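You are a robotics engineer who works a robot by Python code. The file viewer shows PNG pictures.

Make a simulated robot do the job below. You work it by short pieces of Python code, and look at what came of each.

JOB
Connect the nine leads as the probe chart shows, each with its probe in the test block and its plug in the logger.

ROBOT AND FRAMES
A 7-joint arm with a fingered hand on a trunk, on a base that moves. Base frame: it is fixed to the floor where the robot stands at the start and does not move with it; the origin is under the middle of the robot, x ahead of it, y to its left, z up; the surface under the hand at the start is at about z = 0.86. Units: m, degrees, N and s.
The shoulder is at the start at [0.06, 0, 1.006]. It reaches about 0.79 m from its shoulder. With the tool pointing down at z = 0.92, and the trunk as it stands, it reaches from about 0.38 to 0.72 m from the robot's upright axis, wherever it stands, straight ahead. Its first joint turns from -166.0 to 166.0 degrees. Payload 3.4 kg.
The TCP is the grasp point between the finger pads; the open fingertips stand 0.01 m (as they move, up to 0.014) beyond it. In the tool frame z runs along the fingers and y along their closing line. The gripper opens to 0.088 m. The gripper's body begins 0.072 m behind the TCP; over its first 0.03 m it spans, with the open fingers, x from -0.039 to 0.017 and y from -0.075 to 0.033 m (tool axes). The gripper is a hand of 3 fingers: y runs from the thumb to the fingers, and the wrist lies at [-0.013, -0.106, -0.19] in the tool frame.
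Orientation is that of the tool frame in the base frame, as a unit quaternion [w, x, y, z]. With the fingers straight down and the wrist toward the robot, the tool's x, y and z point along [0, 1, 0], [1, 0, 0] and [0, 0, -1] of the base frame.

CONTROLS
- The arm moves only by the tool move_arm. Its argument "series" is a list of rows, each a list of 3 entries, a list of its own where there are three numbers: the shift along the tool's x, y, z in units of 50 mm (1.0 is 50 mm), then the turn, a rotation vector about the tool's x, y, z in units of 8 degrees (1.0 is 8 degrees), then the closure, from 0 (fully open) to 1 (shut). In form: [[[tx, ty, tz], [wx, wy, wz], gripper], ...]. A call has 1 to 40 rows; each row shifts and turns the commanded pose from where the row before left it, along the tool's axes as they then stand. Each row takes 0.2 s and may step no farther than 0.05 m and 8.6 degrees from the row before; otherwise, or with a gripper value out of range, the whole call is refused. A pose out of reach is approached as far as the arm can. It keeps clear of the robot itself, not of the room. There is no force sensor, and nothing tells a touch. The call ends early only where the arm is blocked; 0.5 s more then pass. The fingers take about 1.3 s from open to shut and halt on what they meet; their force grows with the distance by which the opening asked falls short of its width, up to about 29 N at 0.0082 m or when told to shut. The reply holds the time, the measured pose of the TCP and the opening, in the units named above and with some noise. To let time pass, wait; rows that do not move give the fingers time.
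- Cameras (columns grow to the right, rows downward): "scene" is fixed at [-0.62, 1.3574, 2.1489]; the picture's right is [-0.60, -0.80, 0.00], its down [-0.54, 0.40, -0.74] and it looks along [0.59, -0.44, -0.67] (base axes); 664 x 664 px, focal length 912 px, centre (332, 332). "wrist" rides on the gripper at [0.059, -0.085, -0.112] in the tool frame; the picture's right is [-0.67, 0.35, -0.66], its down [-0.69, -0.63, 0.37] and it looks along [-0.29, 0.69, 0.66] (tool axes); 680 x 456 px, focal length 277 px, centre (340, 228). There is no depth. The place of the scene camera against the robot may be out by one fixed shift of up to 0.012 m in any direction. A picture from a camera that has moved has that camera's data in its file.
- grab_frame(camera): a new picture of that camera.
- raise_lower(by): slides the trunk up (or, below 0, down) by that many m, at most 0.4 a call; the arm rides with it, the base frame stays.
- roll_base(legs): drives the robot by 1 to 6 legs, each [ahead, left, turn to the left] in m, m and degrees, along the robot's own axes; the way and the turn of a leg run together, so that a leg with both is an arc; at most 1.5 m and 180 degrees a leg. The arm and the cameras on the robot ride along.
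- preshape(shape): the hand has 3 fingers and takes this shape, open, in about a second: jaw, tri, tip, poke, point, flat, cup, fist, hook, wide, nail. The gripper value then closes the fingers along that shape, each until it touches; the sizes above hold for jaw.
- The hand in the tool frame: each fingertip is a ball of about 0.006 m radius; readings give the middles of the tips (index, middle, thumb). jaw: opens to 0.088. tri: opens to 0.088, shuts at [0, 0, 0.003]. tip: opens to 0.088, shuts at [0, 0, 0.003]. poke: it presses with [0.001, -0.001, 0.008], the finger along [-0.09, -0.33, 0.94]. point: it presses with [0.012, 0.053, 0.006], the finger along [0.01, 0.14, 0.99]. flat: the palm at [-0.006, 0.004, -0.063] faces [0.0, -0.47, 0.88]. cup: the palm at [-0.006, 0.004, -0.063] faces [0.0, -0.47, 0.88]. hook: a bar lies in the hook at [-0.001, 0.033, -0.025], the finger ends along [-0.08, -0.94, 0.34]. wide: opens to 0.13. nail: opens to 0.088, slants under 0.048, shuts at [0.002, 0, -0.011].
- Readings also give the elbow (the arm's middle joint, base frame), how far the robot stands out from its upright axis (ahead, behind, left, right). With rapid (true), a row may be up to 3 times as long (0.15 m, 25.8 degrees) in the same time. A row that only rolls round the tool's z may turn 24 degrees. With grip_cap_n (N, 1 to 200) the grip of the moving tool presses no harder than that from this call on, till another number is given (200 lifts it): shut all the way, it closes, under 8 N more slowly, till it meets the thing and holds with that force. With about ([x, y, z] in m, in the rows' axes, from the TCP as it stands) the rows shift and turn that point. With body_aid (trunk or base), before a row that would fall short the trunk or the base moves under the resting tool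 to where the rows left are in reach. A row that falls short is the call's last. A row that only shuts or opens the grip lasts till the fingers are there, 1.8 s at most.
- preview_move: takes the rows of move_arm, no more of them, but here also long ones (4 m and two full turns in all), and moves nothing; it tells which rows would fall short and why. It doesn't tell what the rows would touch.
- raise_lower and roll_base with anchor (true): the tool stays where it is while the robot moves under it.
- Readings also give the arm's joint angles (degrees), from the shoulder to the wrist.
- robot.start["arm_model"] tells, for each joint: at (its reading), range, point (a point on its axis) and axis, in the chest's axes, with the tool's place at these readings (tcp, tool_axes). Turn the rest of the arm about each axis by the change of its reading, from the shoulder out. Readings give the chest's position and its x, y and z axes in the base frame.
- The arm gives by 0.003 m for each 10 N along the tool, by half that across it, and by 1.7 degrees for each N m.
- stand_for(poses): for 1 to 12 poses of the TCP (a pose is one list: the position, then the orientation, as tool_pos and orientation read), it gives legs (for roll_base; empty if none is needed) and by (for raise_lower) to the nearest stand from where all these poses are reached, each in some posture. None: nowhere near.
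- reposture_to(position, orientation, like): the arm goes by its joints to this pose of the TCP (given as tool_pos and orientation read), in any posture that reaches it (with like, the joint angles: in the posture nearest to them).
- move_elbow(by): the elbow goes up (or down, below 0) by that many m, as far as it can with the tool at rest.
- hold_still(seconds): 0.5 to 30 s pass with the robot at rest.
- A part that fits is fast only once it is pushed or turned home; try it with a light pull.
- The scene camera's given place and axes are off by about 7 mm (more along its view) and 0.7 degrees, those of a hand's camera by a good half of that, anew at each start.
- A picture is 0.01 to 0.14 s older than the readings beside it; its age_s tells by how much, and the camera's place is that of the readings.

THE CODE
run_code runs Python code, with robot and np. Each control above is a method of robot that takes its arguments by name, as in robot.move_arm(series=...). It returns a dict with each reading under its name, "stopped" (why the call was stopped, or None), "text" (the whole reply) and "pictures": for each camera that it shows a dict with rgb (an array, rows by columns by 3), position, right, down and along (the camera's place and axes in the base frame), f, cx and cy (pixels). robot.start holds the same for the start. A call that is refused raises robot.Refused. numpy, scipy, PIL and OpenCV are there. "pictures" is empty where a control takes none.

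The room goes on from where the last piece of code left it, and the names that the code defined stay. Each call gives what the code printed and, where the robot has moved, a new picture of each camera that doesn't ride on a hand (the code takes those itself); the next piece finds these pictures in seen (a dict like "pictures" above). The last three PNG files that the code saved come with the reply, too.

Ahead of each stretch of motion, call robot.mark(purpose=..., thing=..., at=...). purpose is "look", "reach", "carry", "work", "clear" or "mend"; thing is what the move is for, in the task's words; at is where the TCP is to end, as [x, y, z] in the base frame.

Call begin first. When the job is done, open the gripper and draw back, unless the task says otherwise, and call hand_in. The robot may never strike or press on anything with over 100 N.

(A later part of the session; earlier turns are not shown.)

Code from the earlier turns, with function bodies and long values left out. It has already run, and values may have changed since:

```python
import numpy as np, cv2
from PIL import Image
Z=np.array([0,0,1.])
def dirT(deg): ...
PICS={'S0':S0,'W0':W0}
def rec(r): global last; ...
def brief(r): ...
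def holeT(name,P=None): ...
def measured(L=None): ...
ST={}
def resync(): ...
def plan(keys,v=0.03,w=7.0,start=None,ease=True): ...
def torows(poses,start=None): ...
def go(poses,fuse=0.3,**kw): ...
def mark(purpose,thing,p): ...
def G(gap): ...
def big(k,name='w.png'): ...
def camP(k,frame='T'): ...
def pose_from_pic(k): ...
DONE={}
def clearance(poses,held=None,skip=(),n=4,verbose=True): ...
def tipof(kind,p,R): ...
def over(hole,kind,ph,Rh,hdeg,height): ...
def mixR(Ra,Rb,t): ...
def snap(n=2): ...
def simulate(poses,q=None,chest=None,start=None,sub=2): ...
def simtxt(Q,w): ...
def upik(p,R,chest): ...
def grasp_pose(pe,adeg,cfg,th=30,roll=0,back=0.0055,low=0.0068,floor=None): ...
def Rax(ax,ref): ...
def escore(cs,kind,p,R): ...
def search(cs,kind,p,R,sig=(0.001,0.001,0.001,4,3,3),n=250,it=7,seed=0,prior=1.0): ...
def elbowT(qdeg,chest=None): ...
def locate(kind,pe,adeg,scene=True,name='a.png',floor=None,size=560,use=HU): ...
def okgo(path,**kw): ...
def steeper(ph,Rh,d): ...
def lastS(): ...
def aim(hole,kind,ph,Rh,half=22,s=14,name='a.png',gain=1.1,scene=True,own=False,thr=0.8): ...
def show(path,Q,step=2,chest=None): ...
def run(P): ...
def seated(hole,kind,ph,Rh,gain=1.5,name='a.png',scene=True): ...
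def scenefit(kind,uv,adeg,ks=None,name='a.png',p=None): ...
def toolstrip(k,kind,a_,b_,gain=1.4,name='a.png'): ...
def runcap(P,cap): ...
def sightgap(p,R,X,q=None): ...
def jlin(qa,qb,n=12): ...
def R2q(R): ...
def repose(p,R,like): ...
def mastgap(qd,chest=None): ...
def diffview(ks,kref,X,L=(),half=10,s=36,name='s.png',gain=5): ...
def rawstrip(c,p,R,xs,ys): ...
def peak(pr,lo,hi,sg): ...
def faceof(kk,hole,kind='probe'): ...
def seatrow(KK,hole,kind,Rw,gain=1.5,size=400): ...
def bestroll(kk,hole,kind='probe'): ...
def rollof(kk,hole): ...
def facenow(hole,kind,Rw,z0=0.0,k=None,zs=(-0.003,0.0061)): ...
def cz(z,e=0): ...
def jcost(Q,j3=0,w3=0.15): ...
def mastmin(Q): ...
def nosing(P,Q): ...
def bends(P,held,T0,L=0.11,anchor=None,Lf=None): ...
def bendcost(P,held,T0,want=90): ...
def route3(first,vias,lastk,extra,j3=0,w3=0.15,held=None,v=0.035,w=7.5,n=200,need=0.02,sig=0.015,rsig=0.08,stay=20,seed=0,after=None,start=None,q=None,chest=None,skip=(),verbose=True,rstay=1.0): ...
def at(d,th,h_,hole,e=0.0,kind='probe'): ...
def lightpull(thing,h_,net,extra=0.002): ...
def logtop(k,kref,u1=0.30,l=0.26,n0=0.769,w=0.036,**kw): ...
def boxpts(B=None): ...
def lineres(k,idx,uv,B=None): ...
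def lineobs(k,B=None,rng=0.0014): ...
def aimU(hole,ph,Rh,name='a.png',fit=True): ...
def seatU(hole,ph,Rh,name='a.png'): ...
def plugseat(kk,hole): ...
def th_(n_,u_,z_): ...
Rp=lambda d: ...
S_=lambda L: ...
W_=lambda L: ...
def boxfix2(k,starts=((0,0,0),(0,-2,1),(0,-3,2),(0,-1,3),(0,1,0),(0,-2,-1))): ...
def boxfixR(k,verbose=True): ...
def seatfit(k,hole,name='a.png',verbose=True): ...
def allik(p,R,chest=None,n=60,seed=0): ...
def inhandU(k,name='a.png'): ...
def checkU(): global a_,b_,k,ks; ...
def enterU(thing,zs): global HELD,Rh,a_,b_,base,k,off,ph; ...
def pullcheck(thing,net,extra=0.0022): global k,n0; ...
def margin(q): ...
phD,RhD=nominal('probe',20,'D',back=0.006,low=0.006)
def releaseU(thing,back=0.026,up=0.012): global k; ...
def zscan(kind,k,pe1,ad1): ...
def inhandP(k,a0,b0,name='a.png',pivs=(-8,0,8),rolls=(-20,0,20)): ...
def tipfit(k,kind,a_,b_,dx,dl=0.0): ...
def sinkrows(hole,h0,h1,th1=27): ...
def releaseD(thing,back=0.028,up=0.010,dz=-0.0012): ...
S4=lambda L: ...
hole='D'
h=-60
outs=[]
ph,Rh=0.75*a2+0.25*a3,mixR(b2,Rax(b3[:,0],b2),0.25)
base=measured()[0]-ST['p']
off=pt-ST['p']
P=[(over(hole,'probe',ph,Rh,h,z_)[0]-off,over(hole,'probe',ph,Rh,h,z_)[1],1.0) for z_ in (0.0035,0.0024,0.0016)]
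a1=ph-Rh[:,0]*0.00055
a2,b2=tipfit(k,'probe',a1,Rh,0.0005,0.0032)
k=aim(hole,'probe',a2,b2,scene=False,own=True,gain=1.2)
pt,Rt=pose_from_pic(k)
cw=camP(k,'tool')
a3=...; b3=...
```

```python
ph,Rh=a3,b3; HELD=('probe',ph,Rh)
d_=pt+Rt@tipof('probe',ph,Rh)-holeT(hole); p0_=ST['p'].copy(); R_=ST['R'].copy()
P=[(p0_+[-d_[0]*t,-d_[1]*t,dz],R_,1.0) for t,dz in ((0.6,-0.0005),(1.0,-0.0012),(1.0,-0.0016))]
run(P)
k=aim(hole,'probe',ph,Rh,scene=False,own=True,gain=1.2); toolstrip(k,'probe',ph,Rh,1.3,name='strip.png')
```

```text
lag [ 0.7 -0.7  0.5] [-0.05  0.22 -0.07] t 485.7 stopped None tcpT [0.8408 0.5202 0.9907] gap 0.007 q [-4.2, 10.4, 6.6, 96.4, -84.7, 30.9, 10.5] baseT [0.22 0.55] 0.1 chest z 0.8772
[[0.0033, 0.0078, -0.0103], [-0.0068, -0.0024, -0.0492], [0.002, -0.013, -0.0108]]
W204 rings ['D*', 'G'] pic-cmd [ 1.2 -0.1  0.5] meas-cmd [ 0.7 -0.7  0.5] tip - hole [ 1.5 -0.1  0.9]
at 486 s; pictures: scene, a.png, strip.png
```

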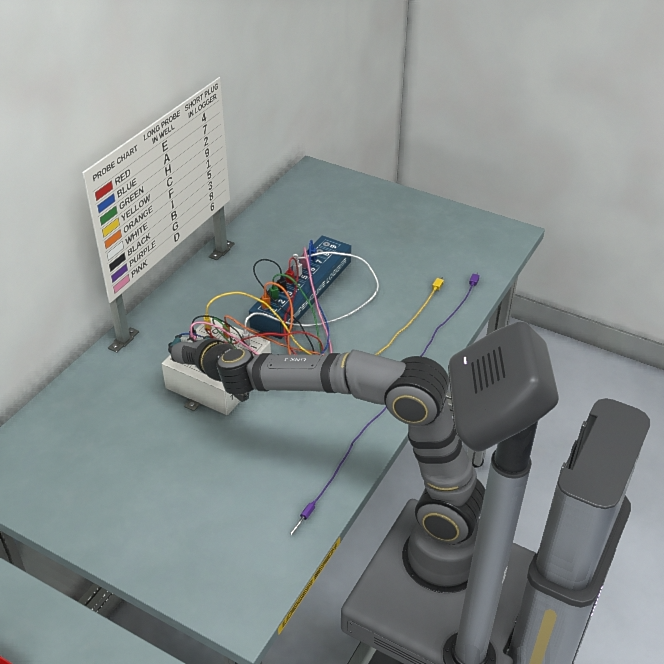

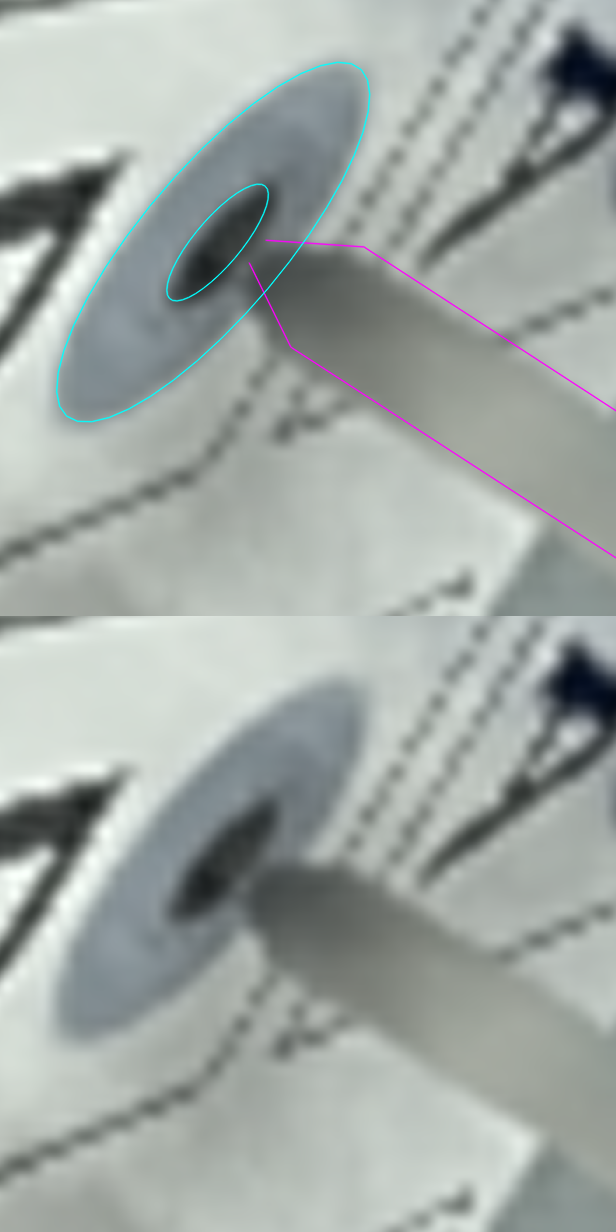

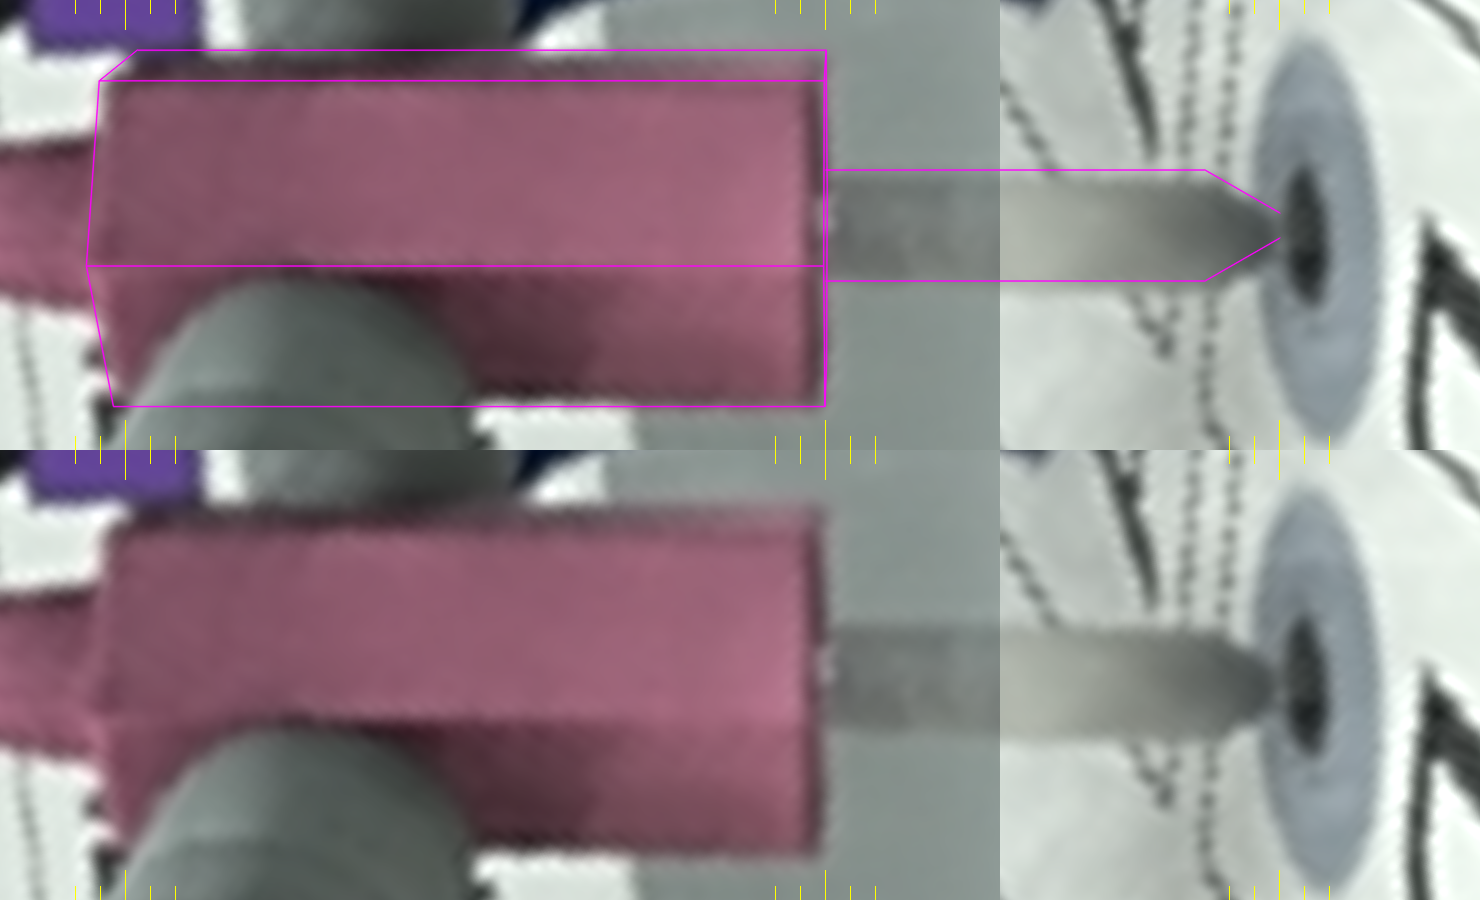

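```python
ph,Rh=tipfit(k,'probe',ph,Rh,0.0,0.0004); HELD=('probe',ph,Rh)
pt,Rt=pose_from_pic(k); off=0.75*(pt-ST['p'])+0.25*np.array([0.0,0.0,0.0006]); base=measured()[0]-ST['p']; tipH=tipof('probe',ph,Rh)
Rv=over(hole,'probe',ph,Rh,h,0)[1]; P=[]
for z_,t in ((0.0002,0),(-0.0018,0.1),(-0.0045,0.5),(-0.0075,1.0)):
    R_=mixR(ST['R'],Rv,t); P.append((holeT(hole)+[0,0,z_]-R_@tipH-off,R_,1.0))
print(((P[0][0]-ST['p'])*1e3).round(1)); run(P)
k=aim(hole,'probe',ph,Rh,scene=False,own=False,gain=1.2); toolstrip(k,'probe',ph,Rh,1.3,name='strip.png')
```

```text
tip [60.6 -1.4  9. ] axis [0.946 0.021 0.323] theta 18.9 other [ 61.  -19.5 -19.1]
[-1.2  0.4 -0.7]
lag [0.2 0.5 1.2] [-0.22 -0.19 -0.11] t 487.1 stopped None tcpT [0.8357 0.5182 0.9829] gap 0.007 q [-4.9, 9.5, 5.8, 100.0, -93.0, 31.2, 22.6] baseT [0.22 0.55] 0.1 chest z 0.8772
[[0.0033, 0.0078, -0.0103], [-0.0068, -0.0024, -0.0492], [0.002, -0.013, -0.0108]]
W205 rings ['G'] pic-cmd [-0.2  1.   1.2] meas-cmd [0.2 0.5 1.2] tip - hole [-0.8  0.9 -6.8]
at 487 s; pictures: scene, a.png, strip.png
```

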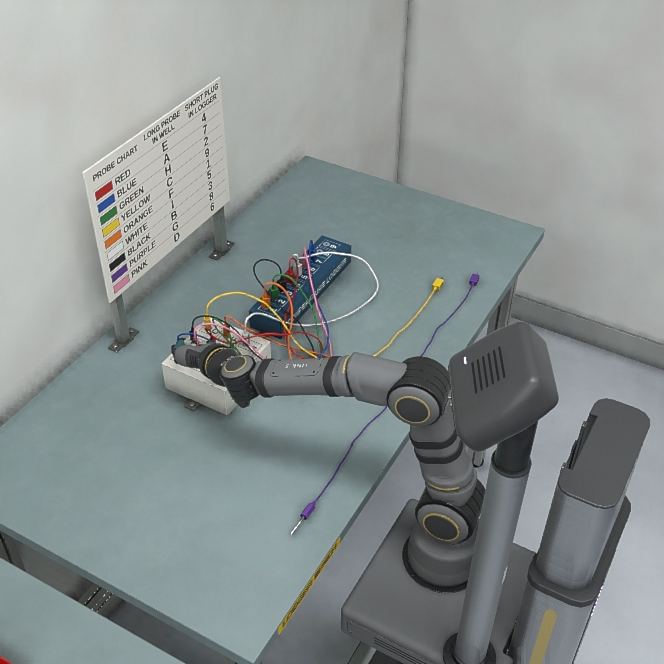

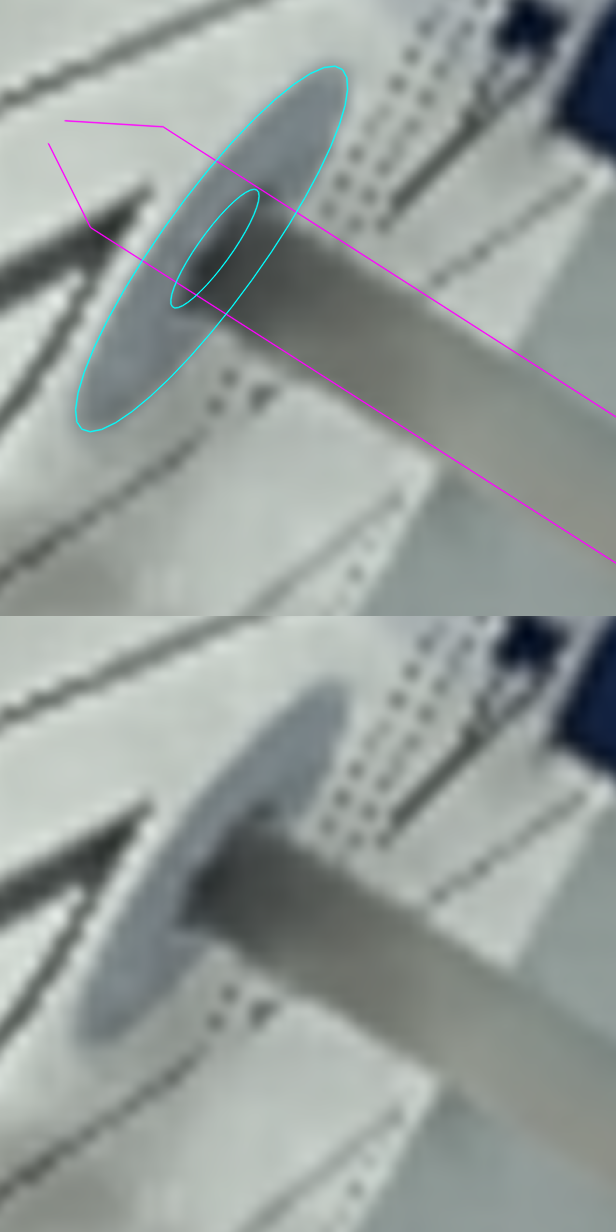

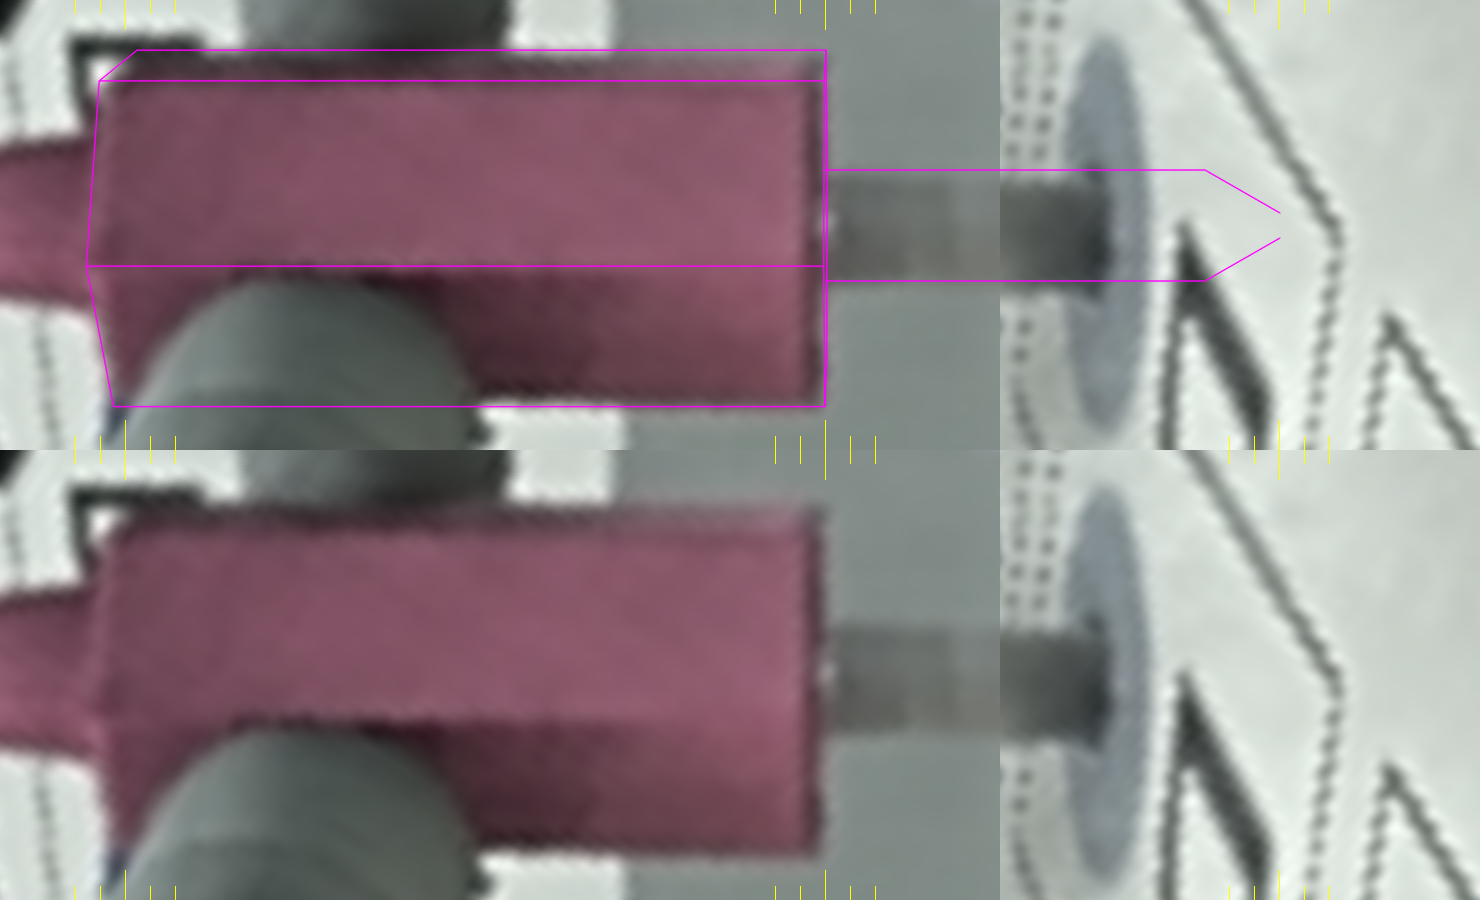

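```python
pt,Rt=pose_from_pic(k); off=0.6*(pt-ST['p'])+0.4*off; corr=-off; th0=np.degrees(np.arcsin(Rh[2,0])); base=0.5*(base+measured()[0]-ST['p']); print(th0,(corr*1e3).round(1),(base*1e3).round(1))
P=sinkrows(hole,h,-64); cl=clearance(P,None,n=5,skip=('blue A arch',)); print(simtxt(*simulate(P)))
if cl>0.002:
    runcap(P,22); h=-64
    k,face=seated(hole,'probe',*steeper(ph,Rh,27-th0),scene=False); big(k)
```

```text
18.85946972892826 [-0.2 -0.5 -0.9] [ 0.5 -0.1  0.9]
clear: block 5mm itip@7, in A 10mm idip@7, tail A 16mm idip@7, green loop 19mm tip_@0, in H 24mm tip_@7
end [ -4.  13.   6.  99. -85.  32.  23.] j1 -5..-4 j4 98..99 j5 -90..-83 j6 31..32 j7 20..23 step 2 miss 0
lag [-0.3  0.7  5.6] t 489.0 stopped None tcpT [0.8355 0.5172 0.9451] gap 0.0064 q [-4.3, 12.9, 6.1, 98.6, -84.2, 31.7, 22.0] baseT [0.22 0.55] 0.1 chest z 0.8773
[[0.0033, 0.0078, -0.0103], [-0.0068, -0.0024, -0.0492], [0.0011, -0.0121, -0.0123]]
W206 rings [] pic-cmd [0.1 1.1 4.6] face - hole [-0.1  0.2 -0.5] axis [ 0.002  0.011 -1.   ] in hand [  5.2  -2.8 -10.5] score 124
at 489 s; pictures: scene, a.png, w.png
```

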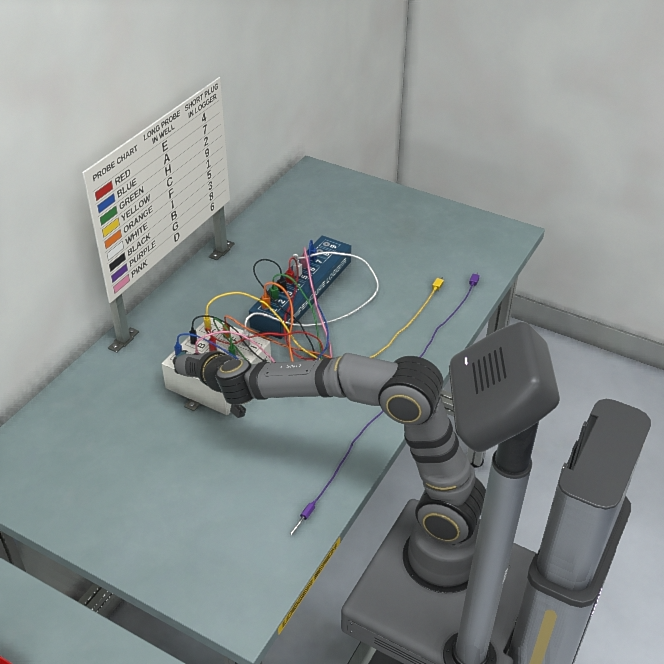

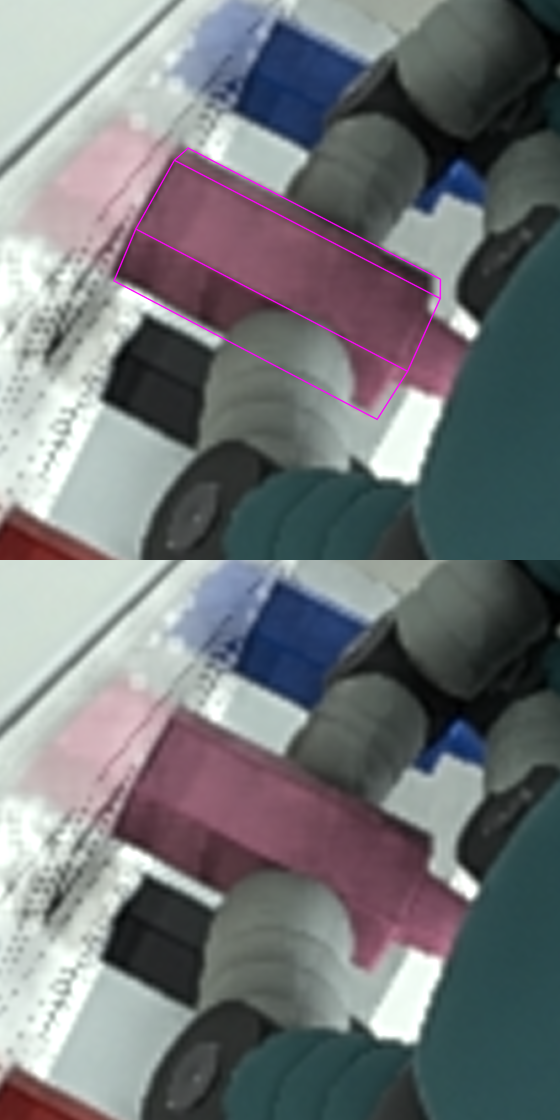

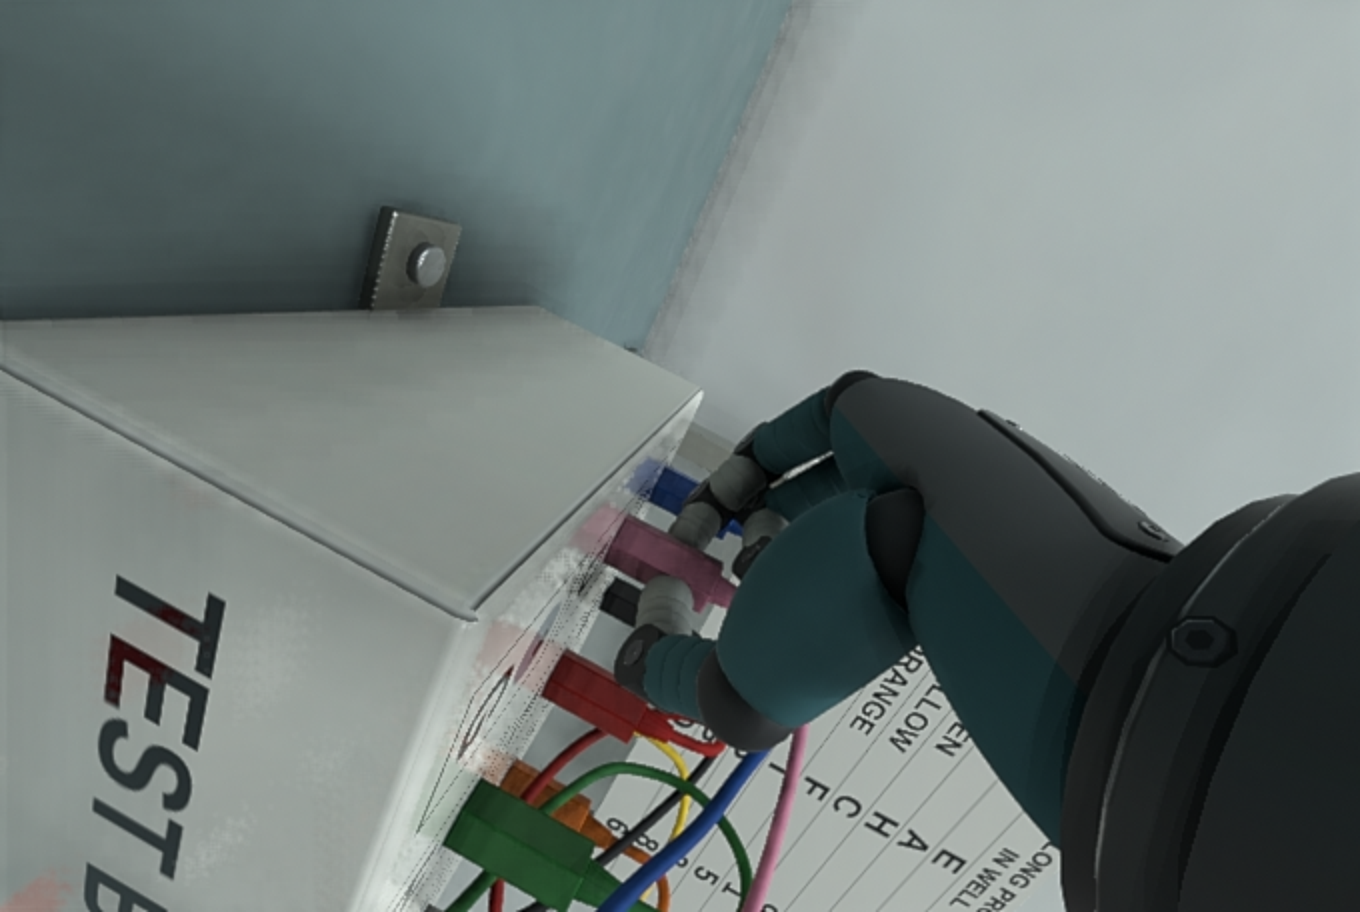

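```python
n0=lightpull('pink probe',h,0.0052,0.0022); print('net',((measured()[0]-ST['p']-base)*1e3).round(1))
k,face=seated(hole,'probe',*steeper(ph,Rh,27-th0),scene=False)
```

```text
lag [-0.1  0.3 -0.2] [ 0.09 -0.15  0.08] t 490.2 stopped None tcpT [0.8354 0.5174 0.9454] gap 0.0059 q [-4.2, 12.7, 6.3, 98.2, -83.0, 31.9, 20.6] baseT [0.22 0.55] 0.1 chest z 0.8771
[[0.0039, 0.0082, -0.0104], [-0.0069, -0.0019, -0.0491], [0.002, -0.0129, -0.0108]]
net [-0.6  0.4 -1.1]
W207 rings [] pic-cmd [0.1 1.  0.2] face - hole [0.2 0.3 0.4] axis [ 0.006  0.002 -1.   ] in hand [ 6.8 -2.3 -8.8] score 143
at 490 s; pictures: scene, a.png
```

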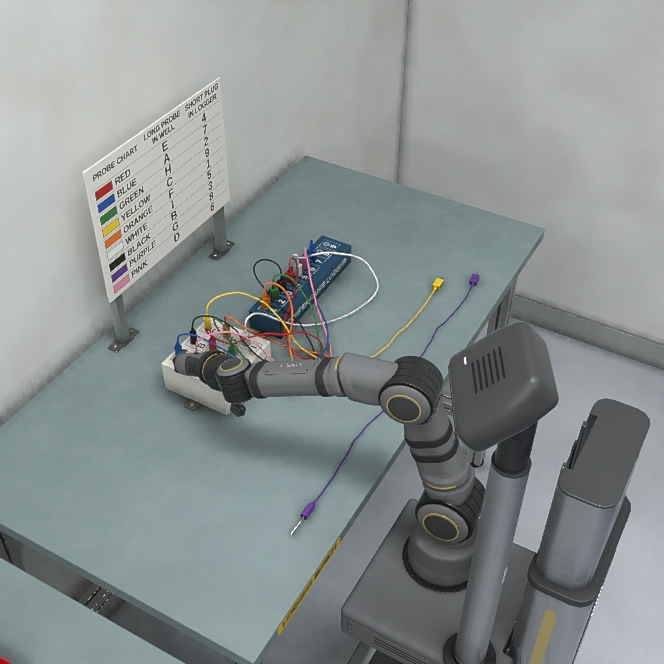

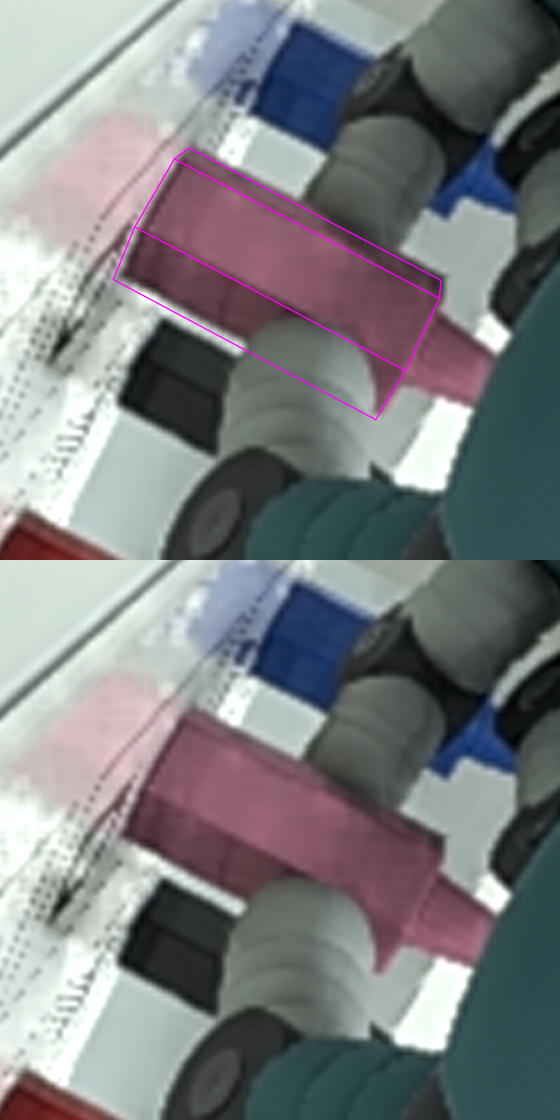

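```python
DONE['D']='pink'
R_=ST['R'].copy(); n1=n0-Z*0.0008; P=[(n1,R_,1.0),(n0-Z*0.0038+dirT(h)*0.0007,R_,1.0),(n1,R_,1.0),(n1,R_,G(0.022))]
p1=n1-dirT(h)*0.028+[0,0,0.010]
P+=plan([(n1-dirT(h)*0.010+[0,0,0.001],R_,G(0.022)),(p1,R_,G(0.024))],v=0.011,start=(n1,R_,G(0.022)))
mark('clear','pink probe',p1); go(P)
k=snap(5); big(k)
pe,ad=scenefit('probe',None,95,p=np.array([0.495,0.68,0]))
pg,Rg=grasp_pose(pe,ad,'D',th=20,roll=0.5,back=0.006,low=0.006)
for nb,ub in ((0.222,0.42),(0.222,0.38),(0.222,0.34),(0.12,0.55)):
    ch=(np.array([nb,ub,0.877]),np.eye(3)); q,e=upik(pg,Rg,ch); print(nb,ub,q.round(),round(e*1e3),elbowT(q,ch).round(2),round(mastgap(q),3),end=' | ')
    p_,R_=over('G','probe',phD,RhD,-55,-0.0425); q,e=upik(p_,R_,ch); print(q.round(),round(e*1e3))
```

```text
rows 8 err mm [-0.3 -1.   0.9] deg [ 0.1  -0.03  0.08] t 493.1 stopped None tcpT [0.8231 0.5409 0.9537] gap 0.0234 q [-6.5, 10.8, 7.9, 99.2, -81.2, 35.8, 19.9] baseT [0.22 0.55] 0.1 chest z 0.8772
probe [([0.4953, 0.6785, 0.866], np.float64(90.1), 73), ([0.4955, 0.6793, 0.866], np.float64(90.0), 73)]
0.222 0.42 [-59. -27.   0. 141. -40.  37.  93.] 0 [0.24 0.34 1.12] 0.301 | [-29.   9.   0. 107. -94.  44.  34.] 0
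0.222 0.38 [-64. -18.   0. 135. -44.  38. 100.] 0 [0.26 0.33 1.14] 0.279 | [-35.  13.   0. 102. -91.  48.  32.] 0
0.222 0.34 [-68. -10.   0. 127. -46.  40. 105.] 0 [0.28 0.33 1.14] 0.257 | [-39.  18.   0.  95. -87.  52.  30.] 0
0.12 0.55 [-13. -26.   0. 140.  17.  25.   7.] 0 [0.1  0.53 1.13] 0.237 | [  -7.   21.    0.   91. -102.   23.   32.] 0
at 493 s; pictures: scene, w.png, a.png
```

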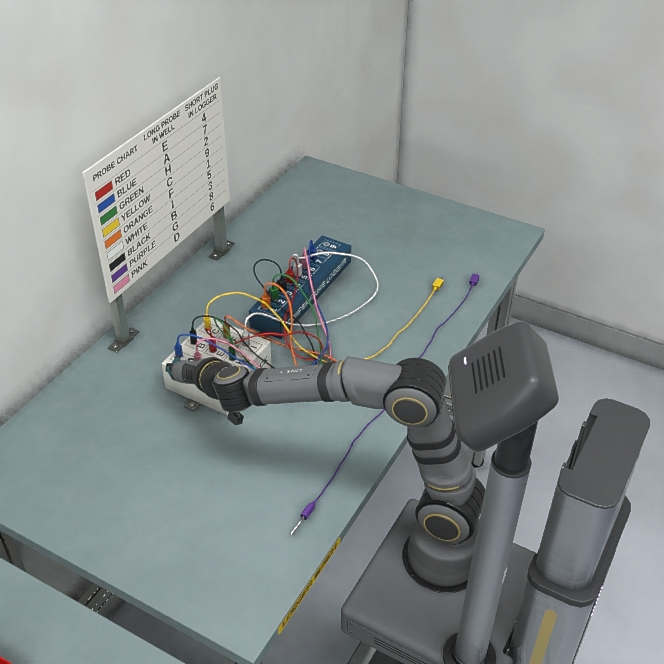

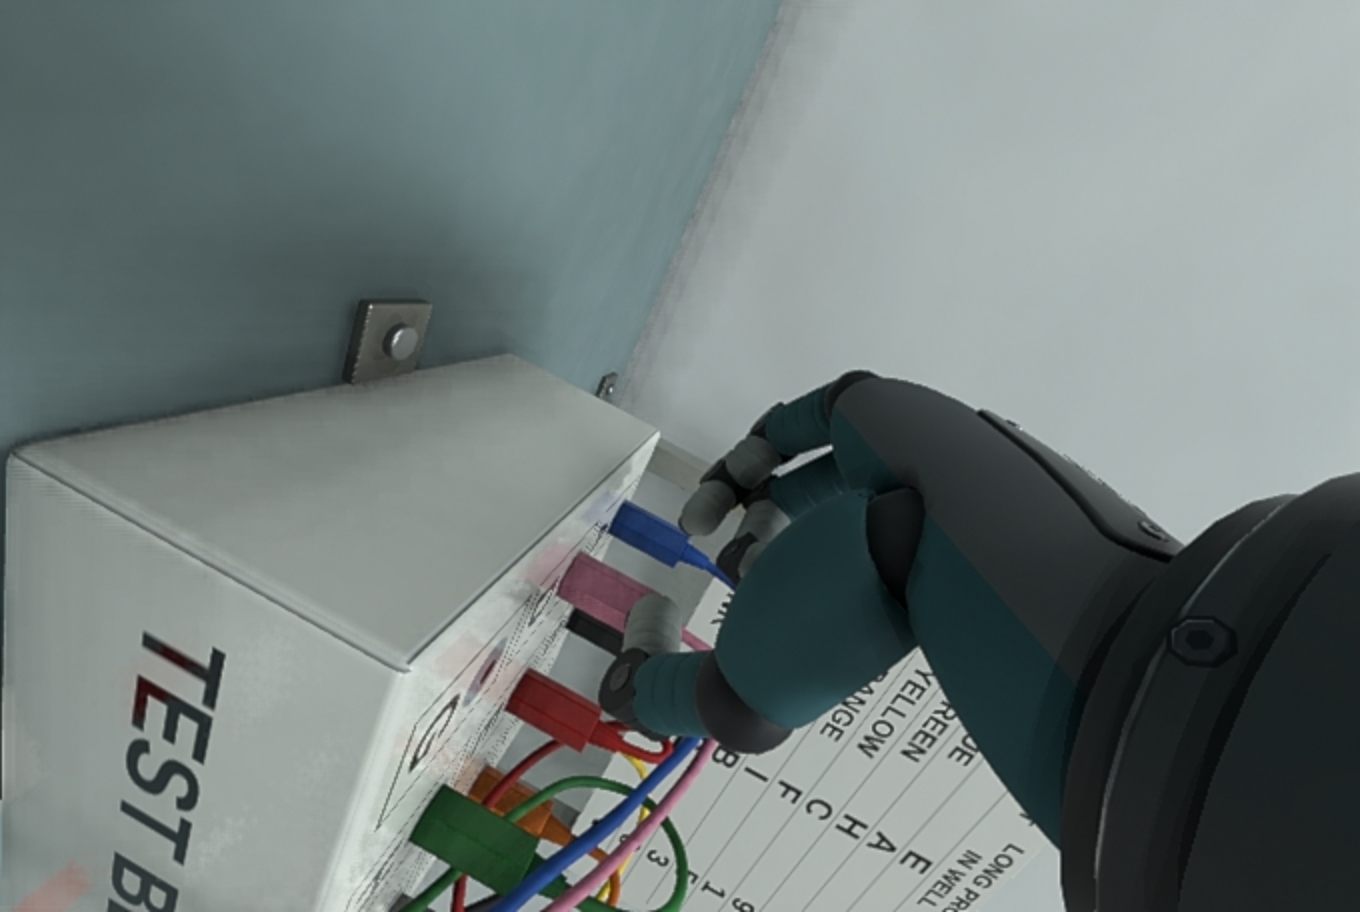

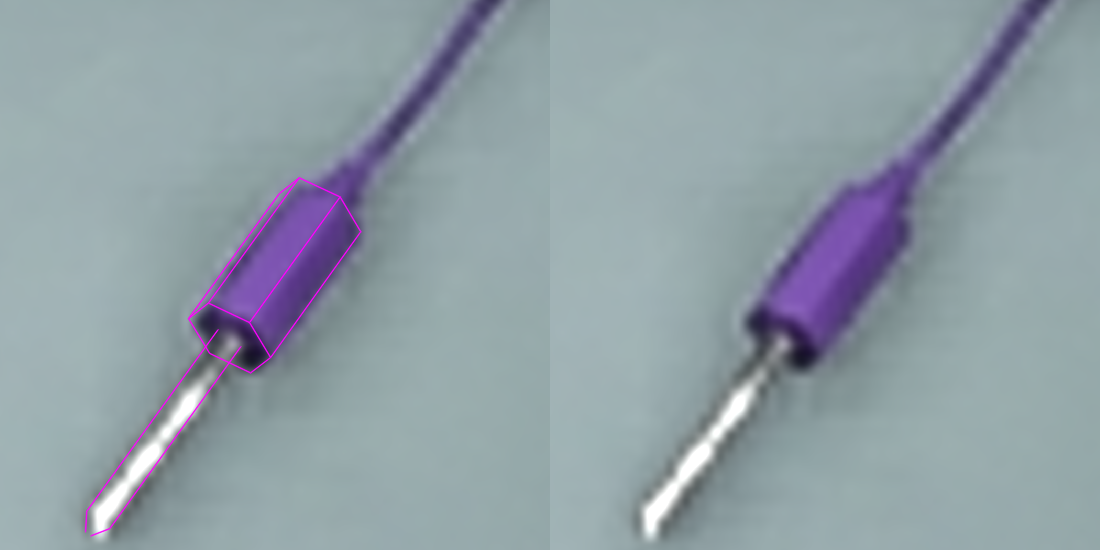

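```python
DU=-0.17; pH=pg+[0,0,0.035]; pT=pH-[0,DU,0]; g_=G(0.025); R_=ST['R'].copy()
vias=[(np.array([0.785,0.590,0.962]),mixR(R_,Rg,0.16)),(np.array([0.65,0.72,0.95]),mixR(R_,Rg,0.6))]
lastk=[(pT+[0.012,-0.012,0.008],Rg,g_),(pT,Rg,g_)]
P,Q,c=route3([],vias,lastk,nosing,j3=0,rsig=0.1,n=250,v=0.042,w=8,need=0.014,stay=10,rstay=1)
cl=clearance(P[1:],None,n=5); show(P,Q[:len(P)],2)
print(robot.preview_move(series=torows(P[:40]))['text'][:100])
```

```text
route 14 rows cost 18.7 extra 0.0 short 0.0 nudges [[-8.0, -5.0, -9.0], [-5.0, -6.0, -20.0]] [ 8. 11.]
end [-30. -24.  28. 130. -19.  38.  78.] j1 -31..-7 j4 102..130 j5 -82..-18 j6 35..39 j7 24..78 step 9 miss 0 elbow [0.21 0.52 1.13] mast 0.235
clear: block 19mm tip_@0, in D 25mm itip@0, tail D 30mm itip@0, blue A arch 32mm tip_@0, table 34mm itip@12
[0.789 0.574 0.953] h -60 dip 34 [ -9.   3.  10. 107. -81.  35.  33.] [0.33 0.56 1.14]
[0.737 0.624 0.95 ] h -53 dip 46 [-12.  -6.  13. 115. -72.  36.  43.] [0.29 0.56 1.14]
[0.689 0.671 0.94 ] h -44 dip 60 [-16. -13.  14. 120. -57.  36.  47.] [0.26 0.55 1.14]
[0.635 0.723 0.928] h -24 dip 72 [-21. -18.  16. 123. -43.  38.  52.] [0.23 0.54 1.14]
[0.588 0.764 0.92 ] h 33 dip 80 [-26. -22.  15. 125. -29.  39.  56.] [0.22 0.53 1.13]
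[0.534 0.81  0.907] h 85 dip 72 [-31. -25.  18. 129. -18.  38.  66.] [0.21 0.52 1.13]
[0.496 0.846 0.89 ] h 89 dip 70 [-30. -24.  28. 130. -19.  38.  78.] [0.21 0.52 1.13]
every row is in reach
fingertips at the last pose, as now bent (base frame): [[0.124, 0.981, 0.902],
at 493 s; pictures: scene
```

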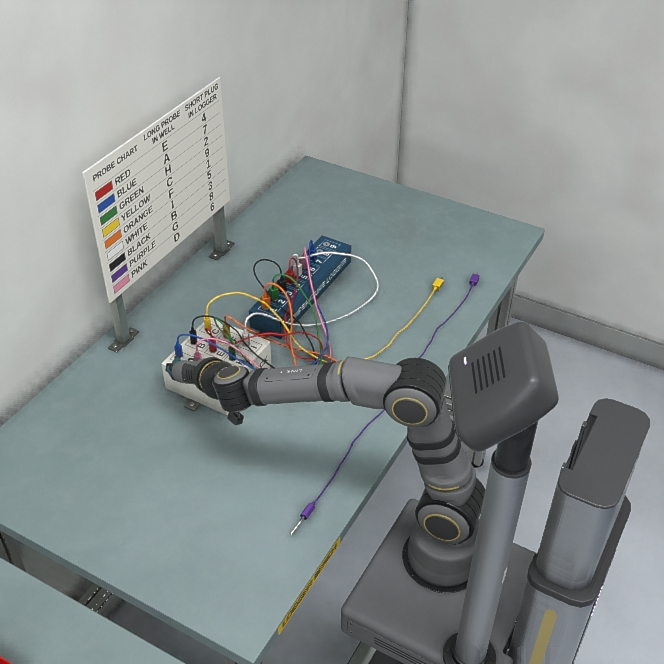

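```python
mark('reach','purple probe',pg)
if okgo(P):
    r=rec(robot.roll_base(legs=[[0,DU,0]])); resync(); brief(r)
    k,pe1,ad1=locate('probe',pe,ad); big(k); ks=lastS()
    Image.fromarray(PICS[ks]['rgb']).crop((150,200,480,480)).resize((1320,1120),Image.BICUBIC).save('s.png')
```

```text
rows 14 err mm [0.8 0.5 1.3] deg [-0.22 -0.01 -0.02] t 497.2 stopped None tcpT [0.4971 0.8468 0.892 ] gap 0.0241 q [-28.8, -24.1, 28.5, 129.7, -18.3, 37.7, 76.5] baseT [0.22 0.55] 0.1 chest z 0.8772
t 498.7 stopped None tcpT [0.4971 0.6752 0.8917] gap 0.0241 q [-28.8, -24.1, 28.4, 129.7, -18.3, 37.6, 76.5] baseT [0.221 0.377] -0.2 chest z 0.8774
W209 rings 1 pic-cmd [ 0.6  0.8 -0.4] end [0.4956 0.6794 0.8661] 89.9 moved [0.2 0.1] -0.2 score 48
at 499 s; pictures: scene, a.png, w.png, s.png
```

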